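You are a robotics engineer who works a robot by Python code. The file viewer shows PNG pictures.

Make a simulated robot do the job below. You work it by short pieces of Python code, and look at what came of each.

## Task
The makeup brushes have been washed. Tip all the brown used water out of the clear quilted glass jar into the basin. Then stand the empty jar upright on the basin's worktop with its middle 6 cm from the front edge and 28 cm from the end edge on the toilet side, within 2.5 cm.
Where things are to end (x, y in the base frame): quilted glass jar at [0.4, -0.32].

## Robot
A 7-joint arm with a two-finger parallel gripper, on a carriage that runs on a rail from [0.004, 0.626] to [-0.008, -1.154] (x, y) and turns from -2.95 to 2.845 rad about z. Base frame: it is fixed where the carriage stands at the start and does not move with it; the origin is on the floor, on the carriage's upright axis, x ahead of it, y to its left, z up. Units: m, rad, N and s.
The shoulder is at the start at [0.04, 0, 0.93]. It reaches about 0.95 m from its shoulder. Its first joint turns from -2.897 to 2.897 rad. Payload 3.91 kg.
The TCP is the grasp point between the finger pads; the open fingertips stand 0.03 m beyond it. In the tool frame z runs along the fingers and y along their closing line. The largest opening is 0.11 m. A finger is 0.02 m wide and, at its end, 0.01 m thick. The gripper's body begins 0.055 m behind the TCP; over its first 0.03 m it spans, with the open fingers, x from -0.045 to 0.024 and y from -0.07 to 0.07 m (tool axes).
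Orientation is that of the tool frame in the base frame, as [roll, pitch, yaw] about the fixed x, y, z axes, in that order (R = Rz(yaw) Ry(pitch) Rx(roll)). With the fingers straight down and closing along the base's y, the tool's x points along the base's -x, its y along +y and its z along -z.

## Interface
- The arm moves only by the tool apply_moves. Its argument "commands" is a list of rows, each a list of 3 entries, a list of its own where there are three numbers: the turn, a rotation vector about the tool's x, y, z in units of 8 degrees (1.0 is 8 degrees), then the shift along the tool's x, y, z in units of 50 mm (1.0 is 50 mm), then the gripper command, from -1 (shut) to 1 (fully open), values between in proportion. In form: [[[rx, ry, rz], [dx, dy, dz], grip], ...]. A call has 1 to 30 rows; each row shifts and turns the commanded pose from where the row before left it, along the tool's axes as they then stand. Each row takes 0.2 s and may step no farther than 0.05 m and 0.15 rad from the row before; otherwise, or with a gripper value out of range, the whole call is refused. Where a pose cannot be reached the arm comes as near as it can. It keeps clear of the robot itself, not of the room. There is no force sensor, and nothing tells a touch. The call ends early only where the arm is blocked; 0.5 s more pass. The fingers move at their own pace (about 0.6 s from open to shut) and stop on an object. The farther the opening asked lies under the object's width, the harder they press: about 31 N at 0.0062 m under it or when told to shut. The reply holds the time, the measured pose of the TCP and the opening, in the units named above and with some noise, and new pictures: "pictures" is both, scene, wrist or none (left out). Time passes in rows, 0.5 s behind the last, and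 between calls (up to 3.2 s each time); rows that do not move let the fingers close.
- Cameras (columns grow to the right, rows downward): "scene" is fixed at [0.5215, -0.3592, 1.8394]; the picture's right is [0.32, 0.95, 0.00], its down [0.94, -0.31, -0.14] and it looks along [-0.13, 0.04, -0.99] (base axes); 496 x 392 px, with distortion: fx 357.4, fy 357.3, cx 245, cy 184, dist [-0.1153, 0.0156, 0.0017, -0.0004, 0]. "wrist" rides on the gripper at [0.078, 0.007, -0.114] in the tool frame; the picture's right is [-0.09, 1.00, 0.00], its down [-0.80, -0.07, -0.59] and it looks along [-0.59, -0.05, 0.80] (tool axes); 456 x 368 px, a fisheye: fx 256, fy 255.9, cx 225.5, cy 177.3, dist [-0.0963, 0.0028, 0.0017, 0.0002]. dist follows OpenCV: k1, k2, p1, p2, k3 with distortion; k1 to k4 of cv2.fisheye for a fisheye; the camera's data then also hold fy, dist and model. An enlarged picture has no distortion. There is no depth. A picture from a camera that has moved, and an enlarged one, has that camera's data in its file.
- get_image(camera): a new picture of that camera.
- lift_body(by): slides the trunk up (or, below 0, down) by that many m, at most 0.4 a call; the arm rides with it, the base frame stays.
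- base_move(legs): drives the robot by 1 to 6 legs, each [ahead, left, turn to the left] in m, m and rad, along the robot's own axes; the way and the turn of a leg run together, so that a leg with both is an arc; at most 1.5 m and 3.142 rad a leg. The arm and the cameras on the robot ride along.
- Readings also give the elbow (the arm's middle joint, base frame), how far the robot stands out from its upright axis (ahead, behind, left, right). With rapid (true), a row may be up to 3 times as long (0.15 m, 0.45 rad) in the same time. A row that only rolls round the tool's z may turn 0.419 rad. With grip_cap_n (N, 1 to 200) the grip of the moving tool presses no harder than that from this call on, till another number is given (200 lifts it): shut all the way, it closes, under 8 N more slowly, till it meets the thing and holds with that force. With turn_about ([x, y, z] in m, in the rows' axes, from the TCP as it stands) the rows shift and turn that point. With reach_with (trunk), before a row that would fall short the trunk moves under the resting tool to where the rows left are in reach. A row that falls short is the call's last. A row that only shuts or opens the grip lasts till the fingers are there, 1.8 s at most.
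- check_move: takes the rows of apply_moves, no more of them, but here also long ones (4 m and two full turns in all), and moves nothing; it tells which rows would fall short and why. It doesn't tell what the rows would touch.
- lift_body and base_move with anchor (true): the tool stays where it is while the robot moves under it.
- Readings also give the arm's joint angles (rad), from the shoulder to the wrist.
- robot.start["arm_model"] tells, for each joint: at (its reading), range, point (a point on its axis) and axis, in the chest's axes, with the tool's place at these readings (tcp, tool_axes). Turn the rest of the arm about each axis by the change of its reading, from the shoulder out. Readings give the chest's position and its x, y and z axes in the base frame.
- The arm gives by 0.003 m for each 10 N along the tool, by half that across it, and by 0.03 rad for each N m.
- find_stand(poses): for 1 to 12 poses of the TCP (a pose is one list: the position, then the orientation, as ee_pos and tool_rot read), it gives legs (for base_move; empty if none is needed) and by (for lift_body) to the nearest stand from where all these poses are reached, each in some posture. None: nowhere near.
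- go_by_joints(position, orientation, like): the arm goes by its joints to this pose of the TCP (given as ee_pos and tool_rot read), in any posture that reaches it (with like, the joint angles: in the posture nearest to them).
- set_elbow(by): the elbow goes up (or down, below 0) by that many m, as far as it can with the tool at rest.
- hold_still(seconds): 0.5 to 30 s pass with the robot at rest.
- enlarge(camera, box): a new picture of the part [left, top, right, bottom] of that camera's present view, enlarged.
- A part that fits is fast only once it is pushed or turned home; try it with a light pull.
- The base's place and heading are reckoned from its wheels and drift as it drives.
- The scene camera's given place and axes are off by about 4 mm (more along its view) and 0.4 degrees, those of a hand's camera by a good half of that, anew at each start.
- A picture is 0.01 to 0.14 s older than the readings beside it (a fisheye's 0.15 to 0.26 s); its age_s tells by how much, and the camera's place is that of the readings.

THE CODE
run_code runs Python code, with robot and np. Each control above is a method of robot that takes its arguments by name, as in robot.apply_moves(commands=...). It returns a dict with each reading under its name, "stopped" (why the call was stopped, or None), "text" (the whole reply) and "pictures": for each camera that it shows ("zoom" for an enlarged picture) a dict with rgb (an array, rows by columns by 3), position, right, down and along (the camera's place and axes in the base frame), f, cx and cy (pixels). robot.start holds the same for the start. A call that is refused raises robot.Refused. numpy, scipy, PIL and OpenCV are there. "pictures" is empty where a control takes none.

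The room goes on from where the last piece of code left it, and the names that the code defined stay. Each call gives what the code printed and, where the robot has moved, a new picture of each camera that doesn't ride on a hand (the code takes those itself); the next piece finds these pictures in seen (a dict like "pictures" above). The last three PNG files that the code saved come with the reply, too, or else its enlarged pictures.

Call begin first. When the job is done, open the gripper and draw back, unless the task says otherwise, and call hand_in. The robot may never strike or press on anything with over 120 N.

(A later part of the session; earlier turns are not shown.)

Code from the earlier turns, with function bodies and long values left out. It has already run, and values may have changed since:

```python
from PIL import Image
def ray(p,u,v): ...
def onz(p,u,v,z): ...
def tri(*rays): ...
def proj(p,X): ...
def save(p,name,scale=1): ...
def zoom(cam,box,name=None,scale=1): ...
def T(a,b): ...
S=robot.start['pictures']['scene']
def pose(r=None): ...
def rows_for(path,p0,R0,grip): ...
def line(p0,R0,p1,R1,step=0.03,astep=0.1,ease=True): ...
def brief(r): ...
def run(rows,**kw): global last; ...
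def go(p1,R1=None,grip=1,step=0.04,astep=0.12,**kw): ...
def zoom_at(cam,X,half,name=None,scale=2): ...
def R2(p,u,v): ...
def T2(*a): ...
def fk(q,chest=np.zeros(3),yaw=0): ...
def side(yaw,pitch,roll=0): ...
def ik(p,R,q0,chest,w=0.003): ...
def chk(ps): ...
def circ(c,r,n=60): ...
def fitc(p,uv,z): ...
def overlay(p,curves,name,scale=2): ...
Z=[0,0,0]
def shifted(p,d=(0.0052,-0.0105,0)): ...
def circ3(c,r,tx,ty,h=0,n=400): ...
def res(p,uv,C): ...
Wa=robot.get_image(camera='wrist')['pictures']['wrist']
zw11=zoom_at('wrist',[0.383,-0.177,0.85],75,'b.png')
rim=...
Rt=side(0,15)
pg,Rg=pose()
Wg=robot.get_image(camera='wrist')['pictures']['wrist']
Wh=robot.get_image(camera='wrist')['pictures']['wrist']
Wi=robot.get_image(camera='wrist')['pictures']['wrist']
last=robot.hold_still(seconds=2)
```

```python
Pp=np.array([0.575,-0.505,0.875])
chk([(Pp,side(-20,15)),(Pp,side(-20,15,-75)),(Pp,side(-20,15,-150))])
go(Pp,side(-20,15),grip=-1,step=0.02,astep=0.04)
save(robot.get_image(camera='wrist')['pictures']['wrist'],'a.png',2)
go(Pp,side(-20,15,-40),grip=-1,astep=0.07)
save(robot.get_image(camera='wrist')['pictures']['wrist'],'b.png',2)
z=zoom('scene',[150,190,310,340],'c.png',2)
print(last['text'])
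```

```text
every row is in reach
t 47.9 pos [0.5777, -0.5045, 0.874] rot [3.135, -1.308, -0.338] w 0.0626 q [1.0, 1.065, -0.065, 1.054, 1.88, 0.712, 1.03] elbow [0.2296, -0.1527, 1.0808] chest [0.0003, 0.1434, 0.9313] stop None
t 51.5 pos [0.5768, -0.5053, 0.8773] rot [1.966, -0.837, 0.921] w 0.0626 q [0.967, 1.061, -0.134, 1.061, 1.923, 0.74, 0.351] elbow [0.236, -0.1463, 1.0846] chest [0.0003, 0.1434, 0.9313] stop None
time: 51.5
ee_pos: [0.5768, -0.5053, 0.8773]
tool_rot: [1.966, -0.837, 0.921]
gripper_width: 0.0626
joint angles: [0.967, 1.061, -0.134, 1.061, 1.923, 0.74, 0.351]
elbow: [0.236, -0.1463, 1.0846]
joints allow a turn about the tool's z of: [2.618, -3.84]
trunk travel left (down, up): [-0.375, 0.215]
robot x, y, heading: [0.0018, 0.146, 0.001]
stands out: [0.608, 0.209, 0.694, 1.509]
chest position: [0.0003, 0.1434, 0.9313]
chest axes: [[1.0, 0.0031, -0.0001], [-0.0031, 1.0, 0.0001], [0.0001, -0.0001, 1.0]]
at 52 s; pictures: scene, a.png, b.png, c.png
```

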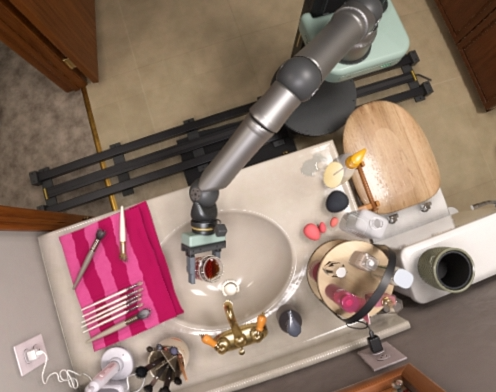

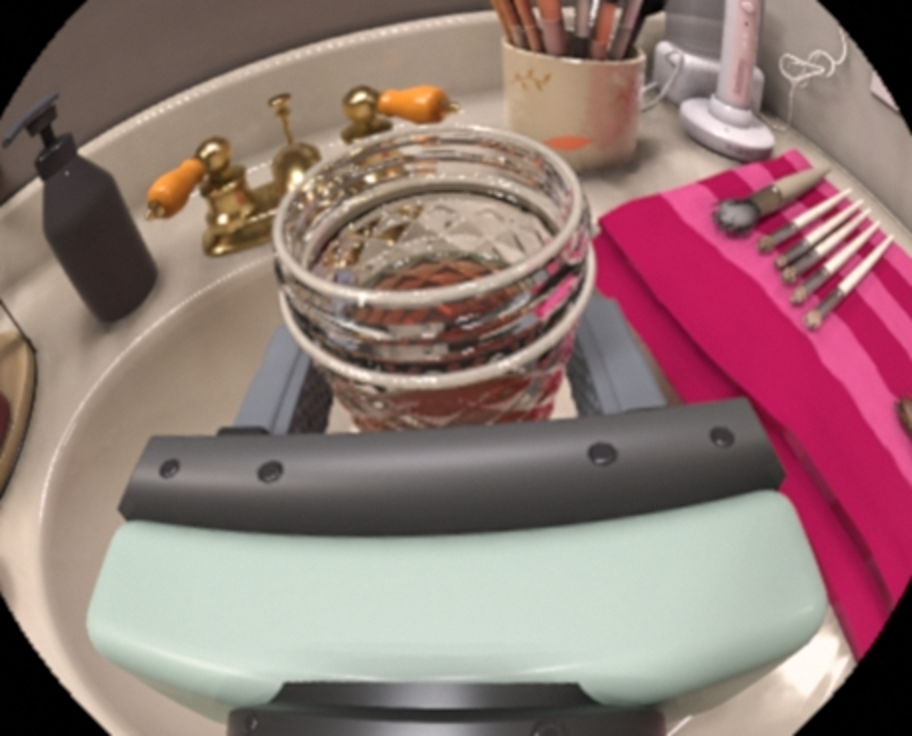

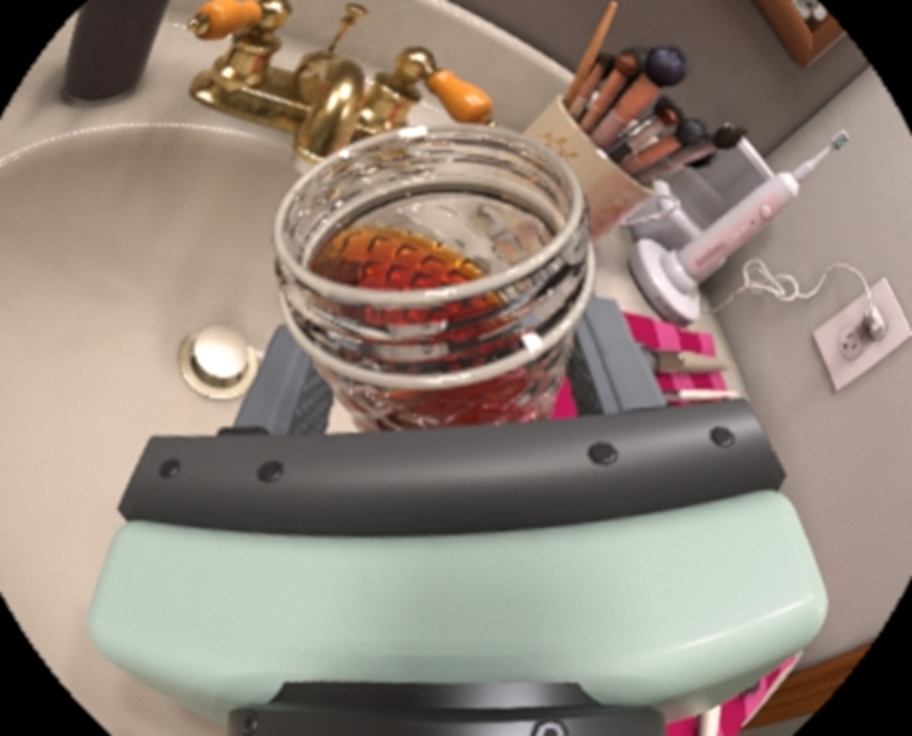

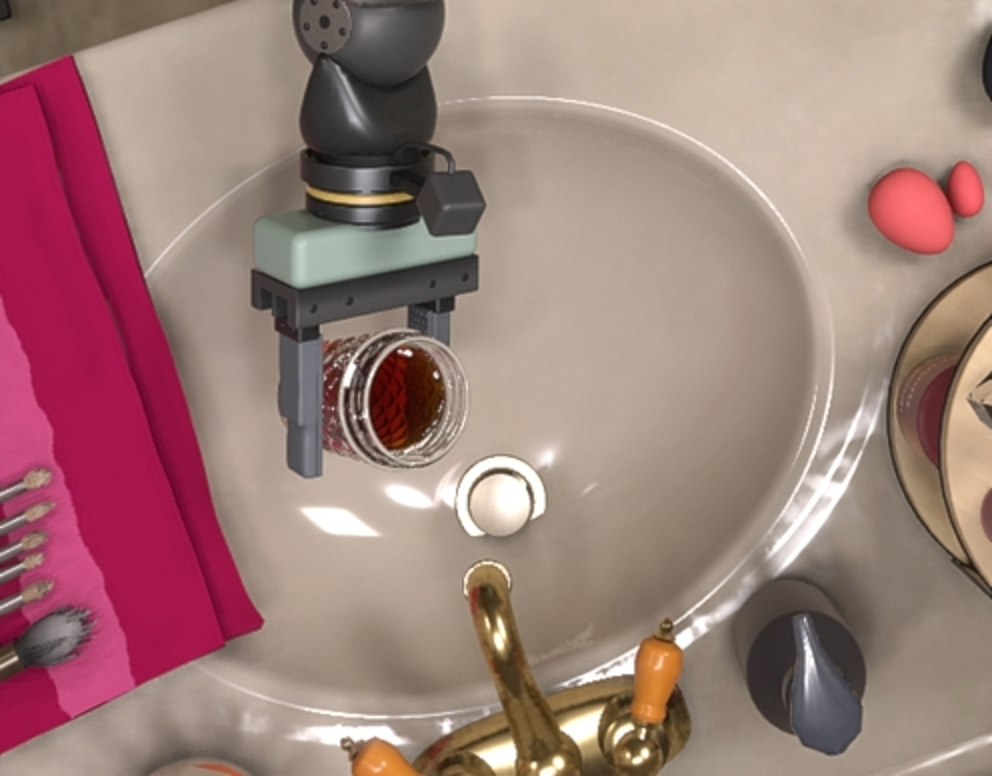

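```python
def roll(deg,per):
    n=int(round(abs(deg)/per)); return run([[[0,0,deg/n/8],Z,-1]]*n)
roll(-35,2.0)
save(robot.get_image(camera='wrist')['pictures']['wrist'],'a.png',2)
z=zoom('scene',[150,190,310,340],'b.png',2)
roll(-25,2.0)
save(robot.get_image(camera='wrist')['pictures']['wrist'],'c.png',2)
```

```text
t 55.9 pos [0.5744, -0.5058, 0.8761] rot [1.837, -0.257, 1.155] w 0.0625 q [0.923, 1.068, -0.227, 1.058, 1.977, 0.784, -0.236] elbow [0.246, -0.143, 1.0785] chest [0.0004, 0.1423, 0.9274] stop None
t 59.7 pos [0.5733, -0.5047, 0.8756] rot [1.834, 0.165, 1.265] w 0.0624 q [0.897, 1.07, -0.281, 1.063, 2.005, 0.803, -0.658] elbow [0.2499, -0.1369, 1.0799] chest [0.0003, 0.1424, 0.9274] stop None
at 60 s; pictures: scene, a.png, b.png, c.png
```

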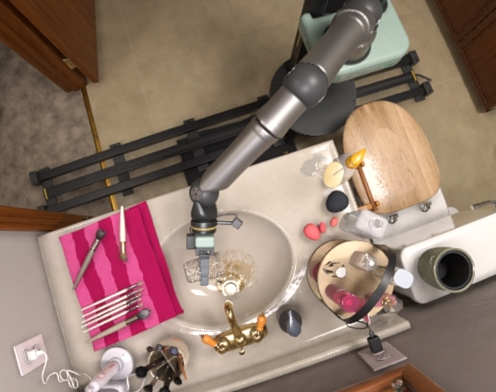

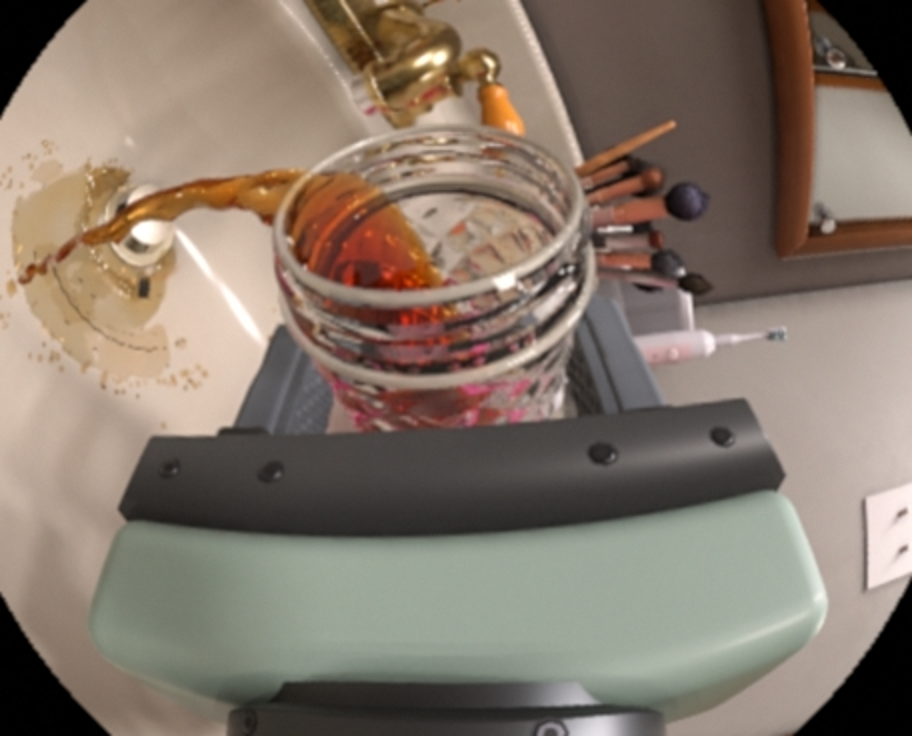

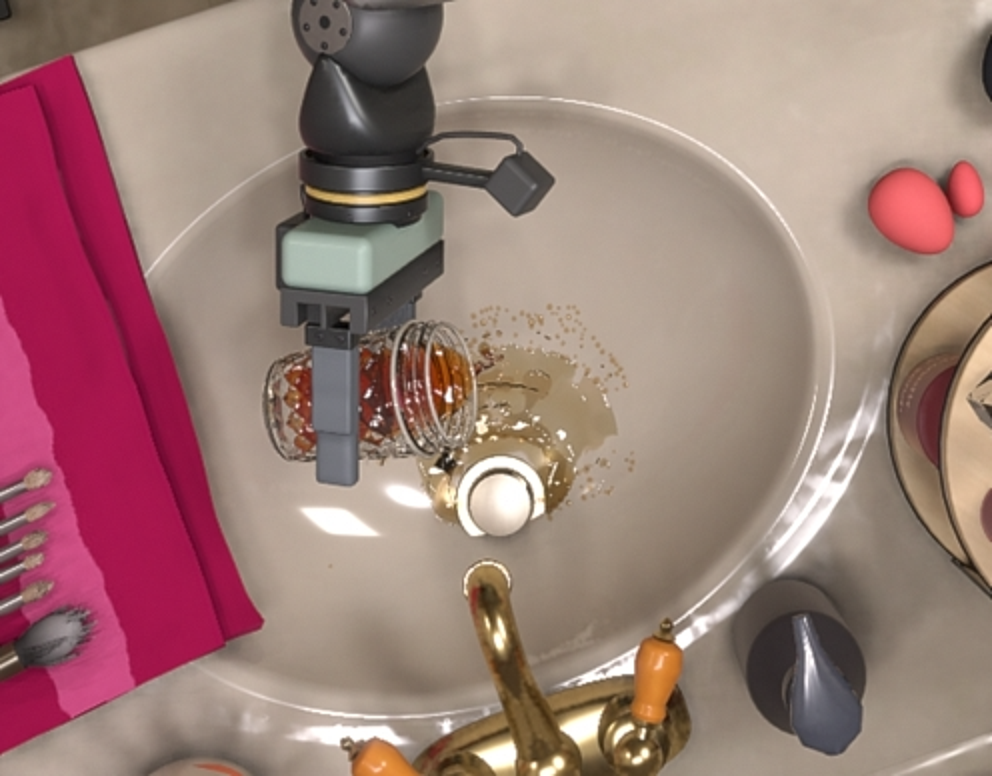

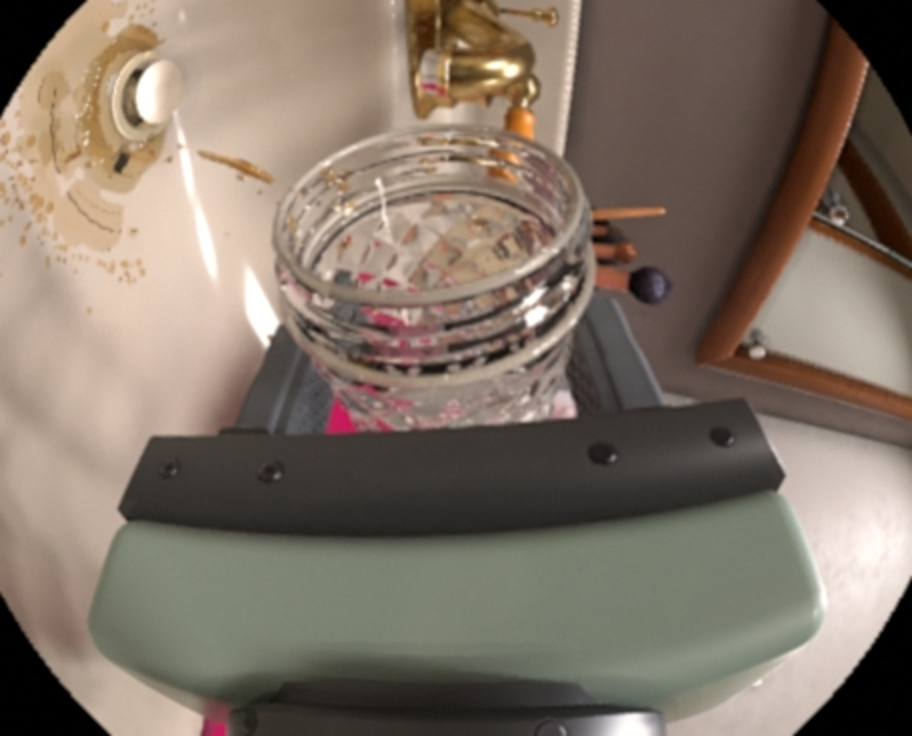

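```python
go(Pp+[0,0,0.008],side(-20,15,-138),grip=-1,astep=0.07)
last=robot.hold_still(seconds=5);brief(last)
save(robot.get_image(camera='wrist')['pictures']['wrist'],'a.png',2)
z=zoom('scene',[170,215,280,310],'b.png',2)
```

```text
t 64.6 pos [0.5794, -0.5048, 0.8832] rot [1.951, 0.798, 1.501] w 0.0624 q [0.838, 1.089, -0.401, 1.047, 2.061, 0.845, -1.269] elbow [0.2673, -0.1253, 1.0778] chest [0.0015, 0.1436, 0.9303] stop None
t 69.6 pos [0.5792, -0.5049, 0.8833] rot [1.949, 0.798, 1.497] w 0.0624 q [0.838, 1.089, -0.401, 1.047, 2.061, 0.845, -1.267] elbow [0.2673, -0.1253, 1.0778] chest [0.0015, 0.1436, 0.9303] stop None
at 70 s; pictures: scene, a.png, b.png
```

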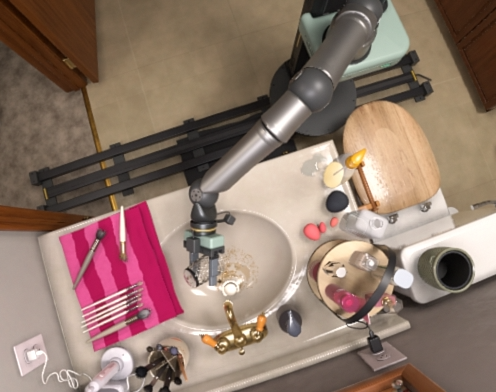

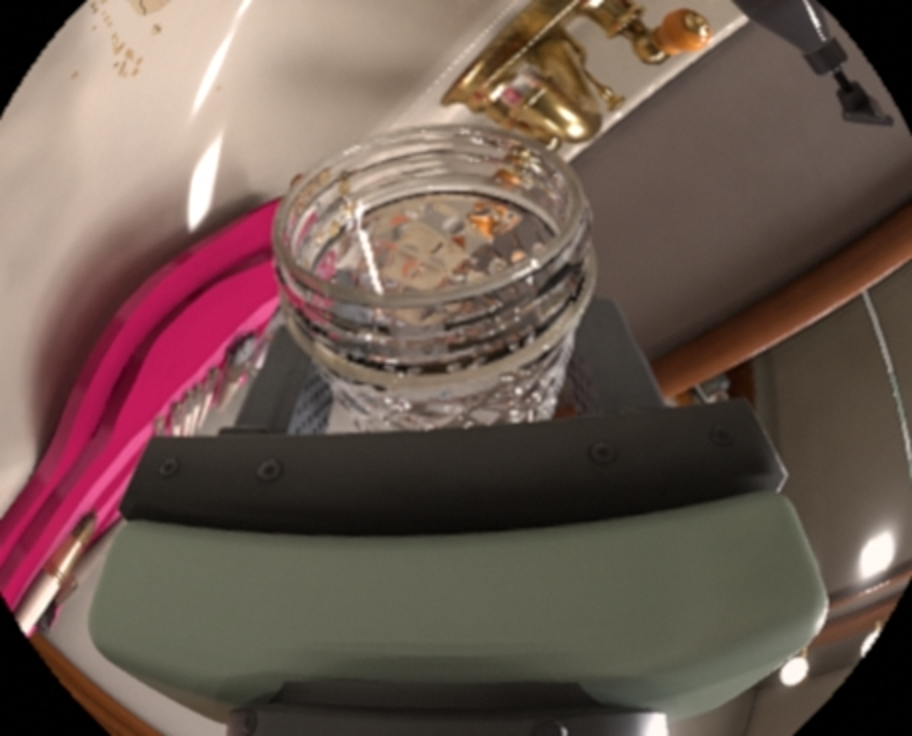

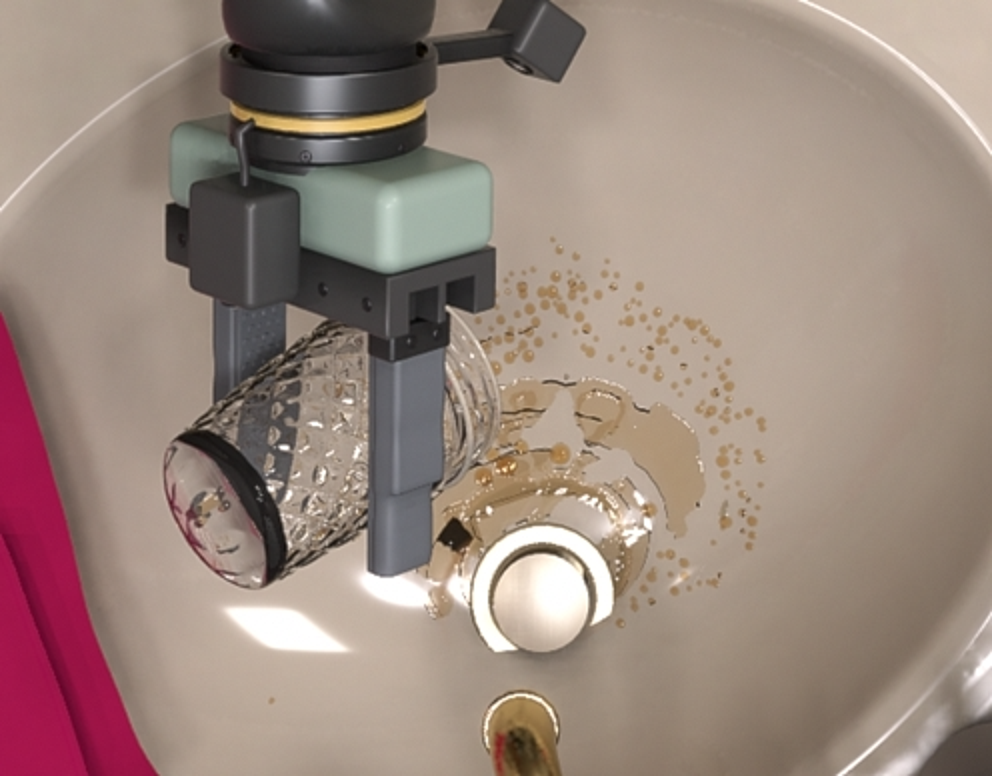

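```python
last=robot.hold_still(seconds=4)
z=zoom('wrist',[120,40,320,220],'a.png',2)
go(Pp+[0,0,0.008],side(-20,15,0),grip=-1,astep=0.13)
last=robot.hold_still(seconds=1.5)
go([0.403,-0.316,0.875],Rg,grip=-1,step=0.025,astep=0.05)
save(robot.get_image(camera='wrist')['pictures']['wrist'],'b.png',2)
z=zoom('scene',[215,140,305,220],'c.png',2)
print(pg,Rg.as_euler('xyz'))
```

```text
t 79.8 pos [0.572, -0.5052, 0.8823] rot [3.119, -1.304, -0.322] w 0.0624 q [1.007, 1.045, -0.061, 1.059, 1.85, 0.712, 1.052] elbow [0.2226, -0.1519, 1.0863] chest [0.0003, 0.1434, 0.928] stop None
t 84.7 pos [0.4036, -0.3158, 0.8768] rot [-3.12, -1.312, -0.026] w 0.0624 q [1.168, 0.646, -0.077, 1.92, 1.744, 1.204, 0.604] elbow [0.139, -0.0958, 1.21] chest [0.0008, 0.1428, 0.9299] stop None
[ 0.3839 -0.1731  0.8487] [-3.125 -1.31  -0.016]
at 85 s; pictures: scene, a.png, b.png, c.png
```

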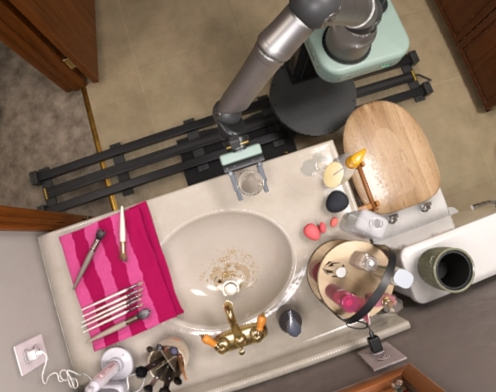

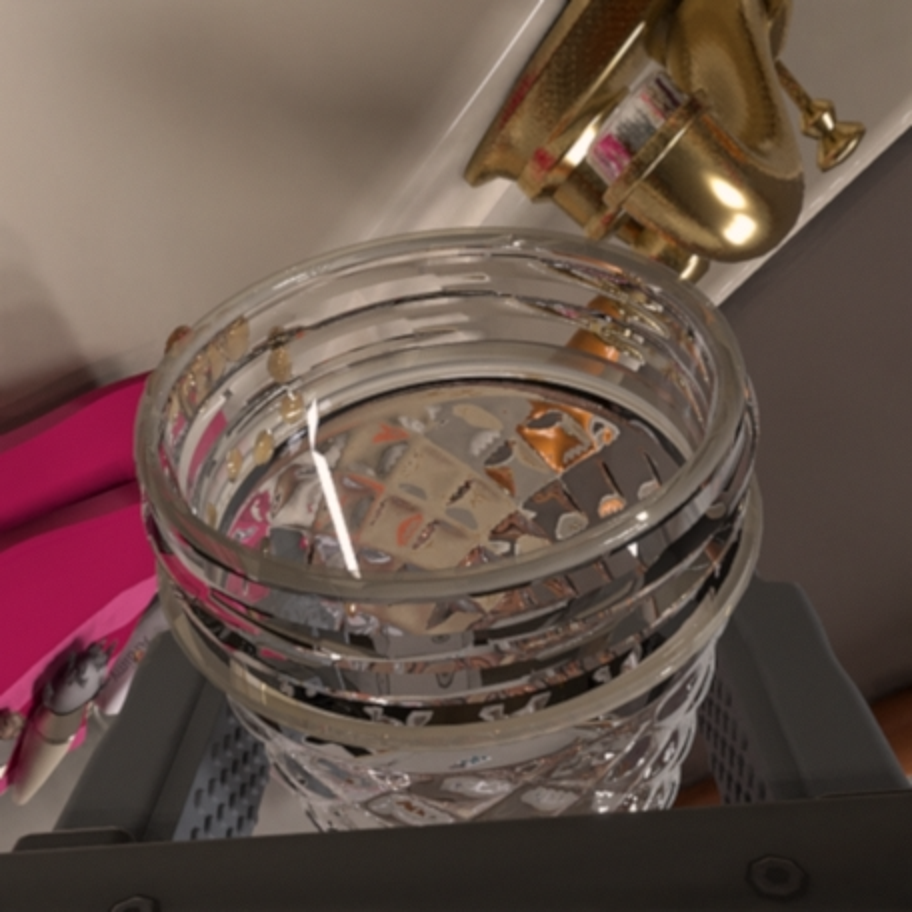

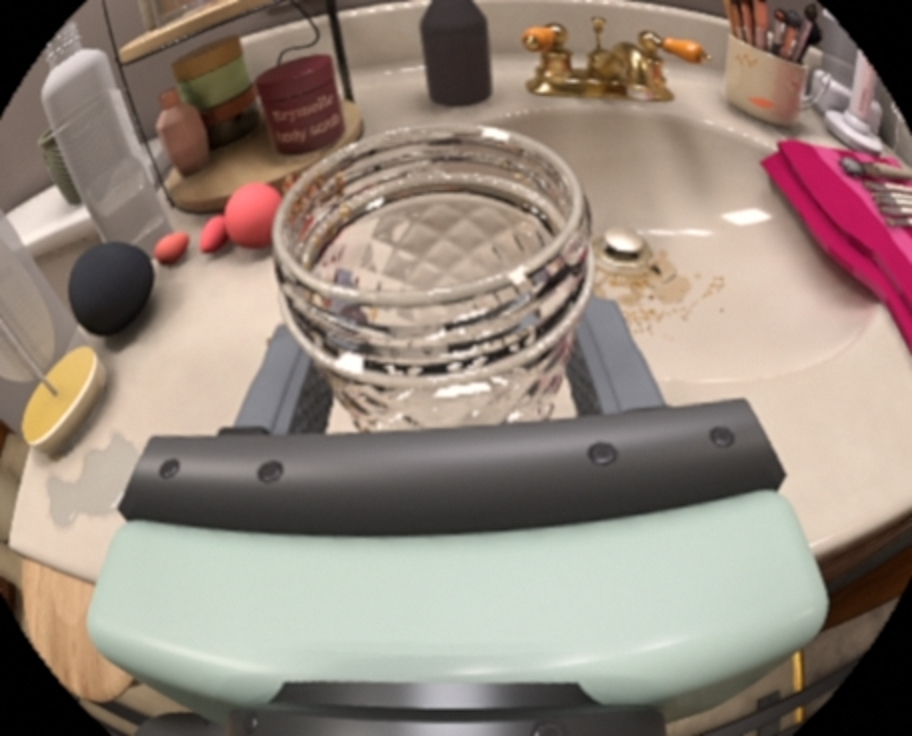

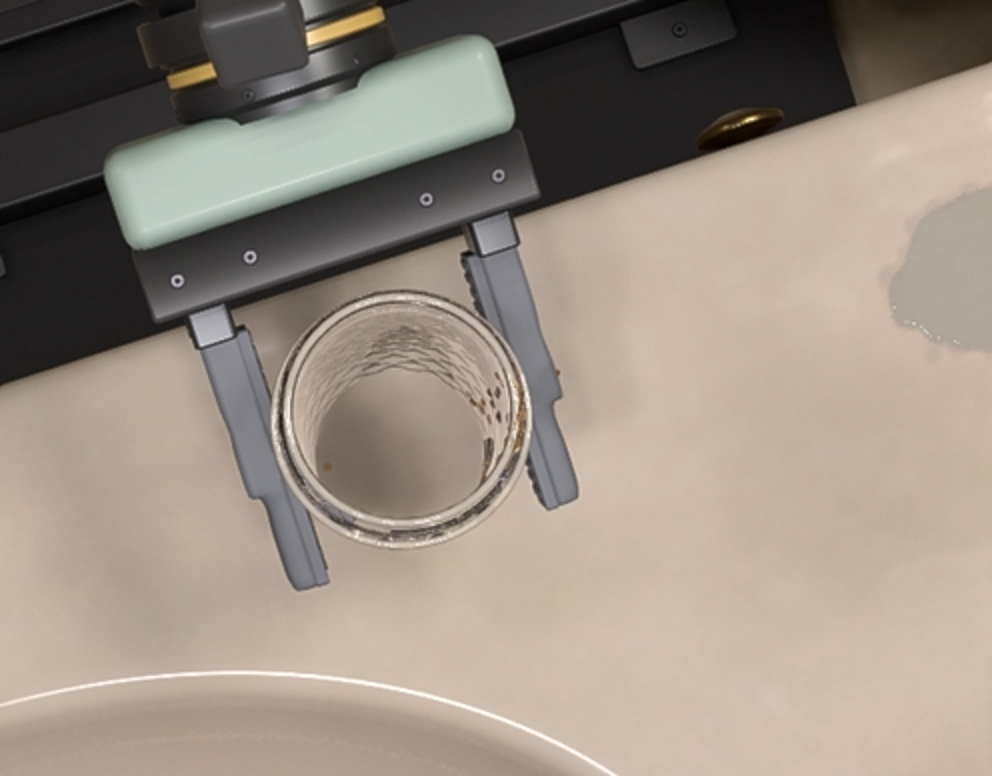

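```python
go([0.403,-0.316,0.853],Rg,grip=-1,step=0.007)
p,R=pose()
run(rows_for(line(p,R,[p[0],p[1],0.8475],R,0.002),p,R,-1))
save(robot.get_image(camera='wrist')['pictures']['wrist'],'a.png',2)
```

```text
t 86.2 pos [0.404, -0.317, 0.8542] rot [-3.121, -1.312, -0.016] w 0.0624 q [1.173, 0.7, -0.073, 1.909, 1.752, 1.216, 0.559] elbow [0.1434, -0.111, 1.1968] chest [0.0009, 0.1427, 0.9299] stop None
t 87.5 pos [0.4041, -0.3162, 0.8467] rot [-3.128, -1.311, -0.008] w 0.0624 q [1.173, 0.71, -0.072, 1.911, 1.758, 1.218, 0.545] elbow [0.1465, -0.1101, 1.1911] chest [0.0008, 0.1428, 0.93] stop None
at 88 s; pictures: scene, a.png
```

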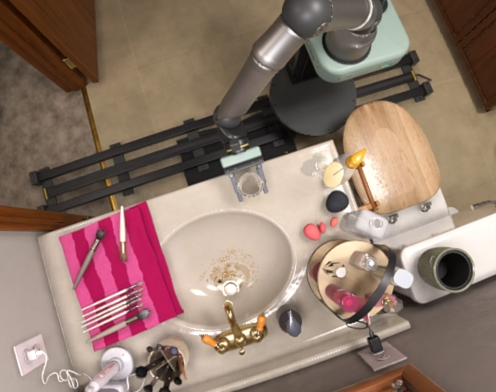

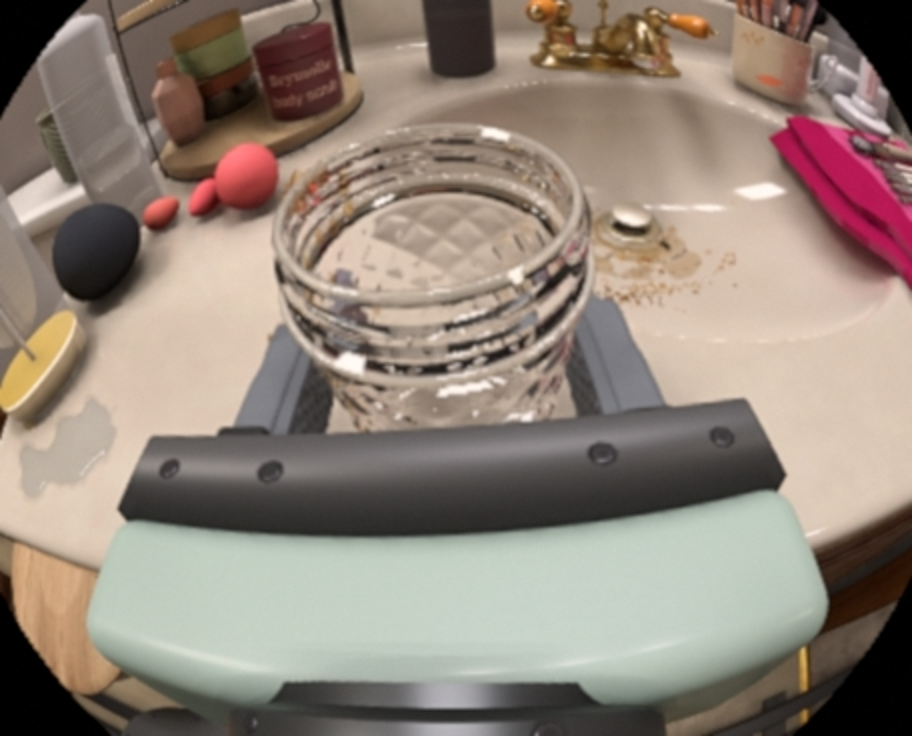

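```python
run([[Z,Z,0.1],[Z,Z,0.22],[Z,Z,0.35],[Z,Z,0.6],[Z,Z,1],[Z,Z,1]])
go([0.32,-0.316,0.872],Rg,grip=1,step=0.02)
go([0.29,-0.316,0.93],Rg,grip=1,step=0.03)
zf=zoom_at('wrist',[0.402,-0.316,0.84],70,'a.png')
overlay(zf,[circ([.402,-.316,.893],.0314),circ([.402,-.316,.797],.029)],'a.png')
zsf=zoom('scene',[215,120,355,230],'b.png',2)
Sf=robot.get_image(camera='scene')['pictures']['scene']
d=np.abs(Sf['rgb'].astype(int)-S['rgb'].astype(int)).sum(2)
Image.fromarray(np.clip(d*2,0,255).astype('uint8')).resize((992,784)).save('c.png')
```

```text
t 89.5 pos [0.4029, -0.316, 0.8464] rot [-3.116, -1.306, -0.018] w 0.1093 q [1.171, 0.712, -0.073, 1.908, 1.754, 1.215, 0.55] elbow [0.1447, -0.1134, 1.1925] chest [0.0008, 0.1428, 0.9299] stop None
t 91.2 pos [0.319, -0.315, 0.8714] rot [-3.123, -1.308, -0.023] w 0.1093 q [1.281, 0.625, -0.145, 1.995, 1.63, 1.328, 0.557] elbow [0.1088, -0.1011, 1.2156] chest [0.0007, 0.1428, 0.9299] stop None
t 92.3 pos [0.2921, -0.3153, 0.9276] rot [-3.133, -1.314, -0.003] w 0.1093 q [1.311, 0.506, -0.178, 1.997, 1.546, 1.374, 0.668] elbow [0.0891, -0.0685, 1.2435] chest [0.0007, 0.143, 0.9299] stop None
at 92 s; pictures: scene, a.png, b.png, c.png
```

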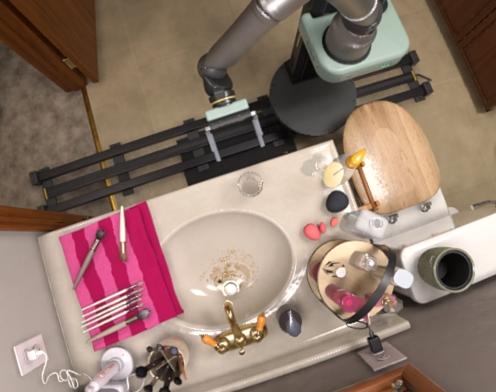

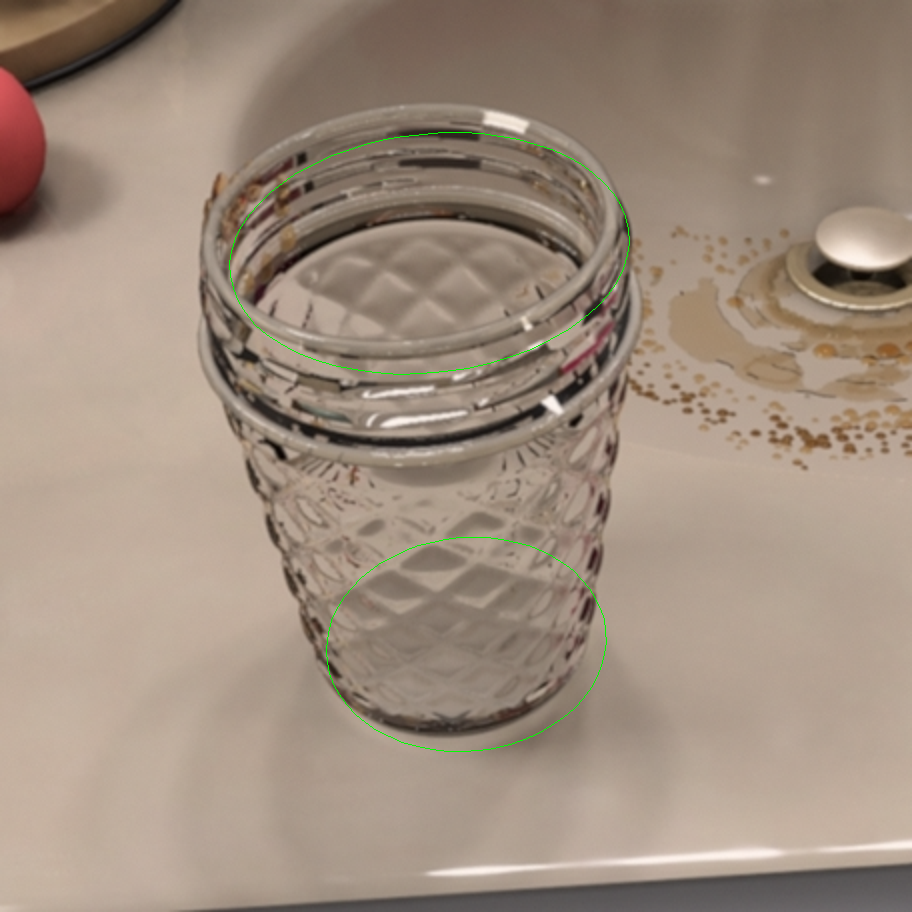

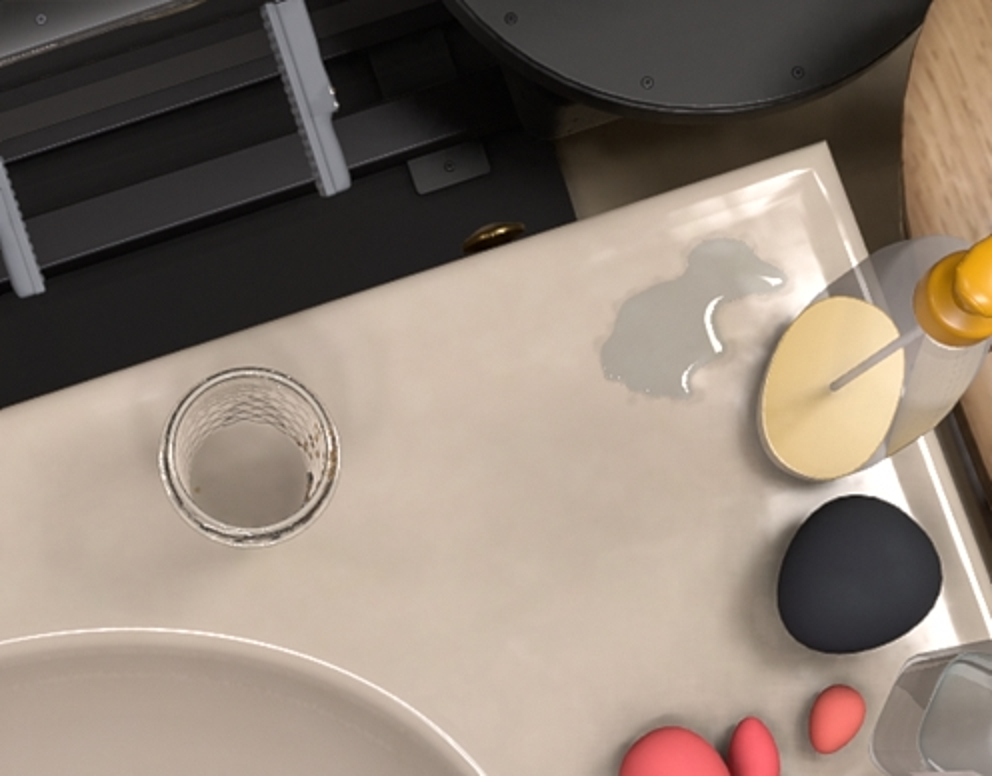

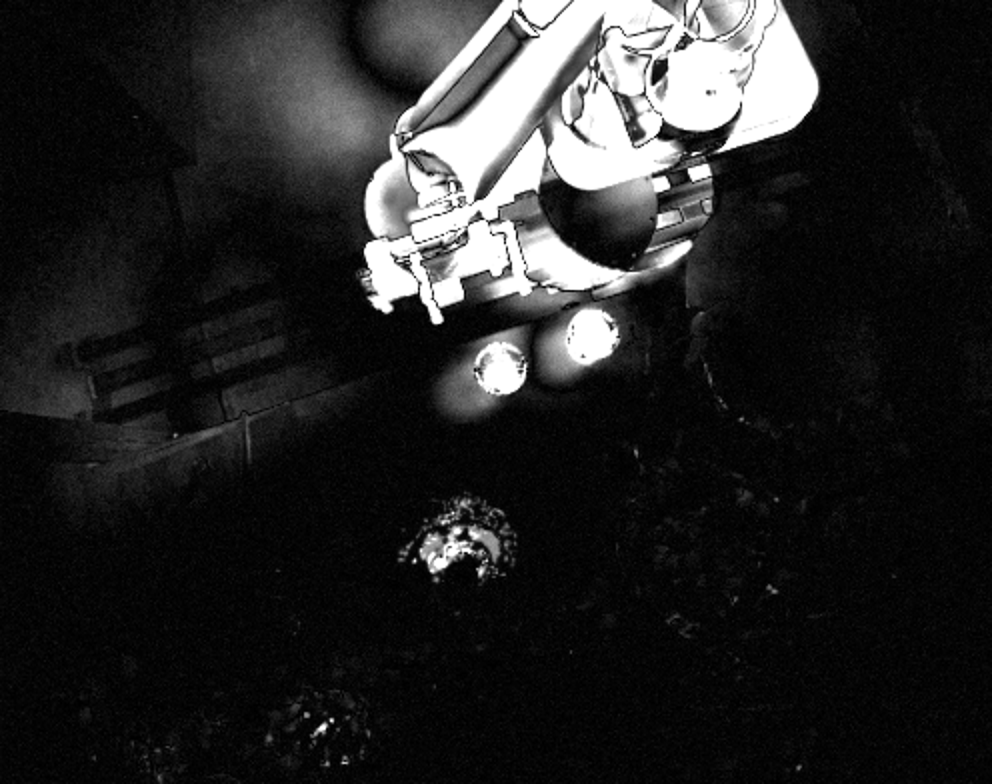

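```python
c,_=fitc(zsf,[(171,450),(195,397),(252,374),(308,397),(330,450),(308,506),(252,529),(195,506)],.893)
P=lambda u,v:onz(zsf,u/2-.25,v/2-.25,.797)[:2]
a,b,e=P(826,142),P(0,409),P(985,575)
def dl(c,a,b): t=(b-a)/np.linalg.norm(b-a);v=c-a;return abs(t[0]*v[1]-t[1]*v[0])
print('scene centre (corrected)',c[:2]+[.0052,-.0105],'front',dl(c[:2],a,b),'end',dl(c[:2],a,e))
print('wrist',fitc(zf,[(212,250),(245,172),(330,125),(440,108),(550,135),(612,205),(570,290),(480,335),(380,347),(270,328)],.893))
go([0.28,-0.316,1.03],Rg,grip=1,step=0.04)
```

```text
scene centre (corrected) [ 0.4061 -0.314 ] front 0.06273922354994683 end 0.2832449292624491
wrist (array([ 0.4091, -0.313 ,  0.0323]), np.float64(0.0006))
t 93.7 pos [0.2813, -0.3171, 1.0341] rot [-3.137, -1.315, -0.011] w 0.1093 q [1.306, 0.325, -0.211, 1.918, 1.463, 1.398, 0.929] elbow [0.0756, -0.0106, 1.2774] chest [0.0008, 0.1428, 0.9299] stop None
at 94 s; pictures: scene
```

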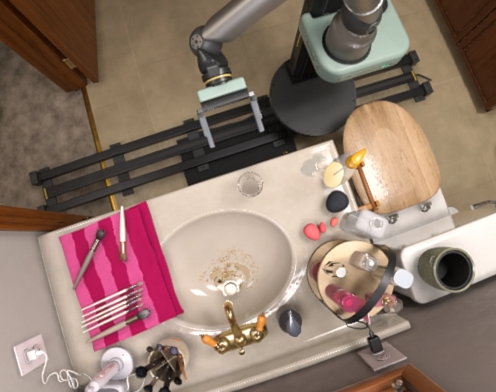

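Request:
hand_in()

```text
Handed in.
```

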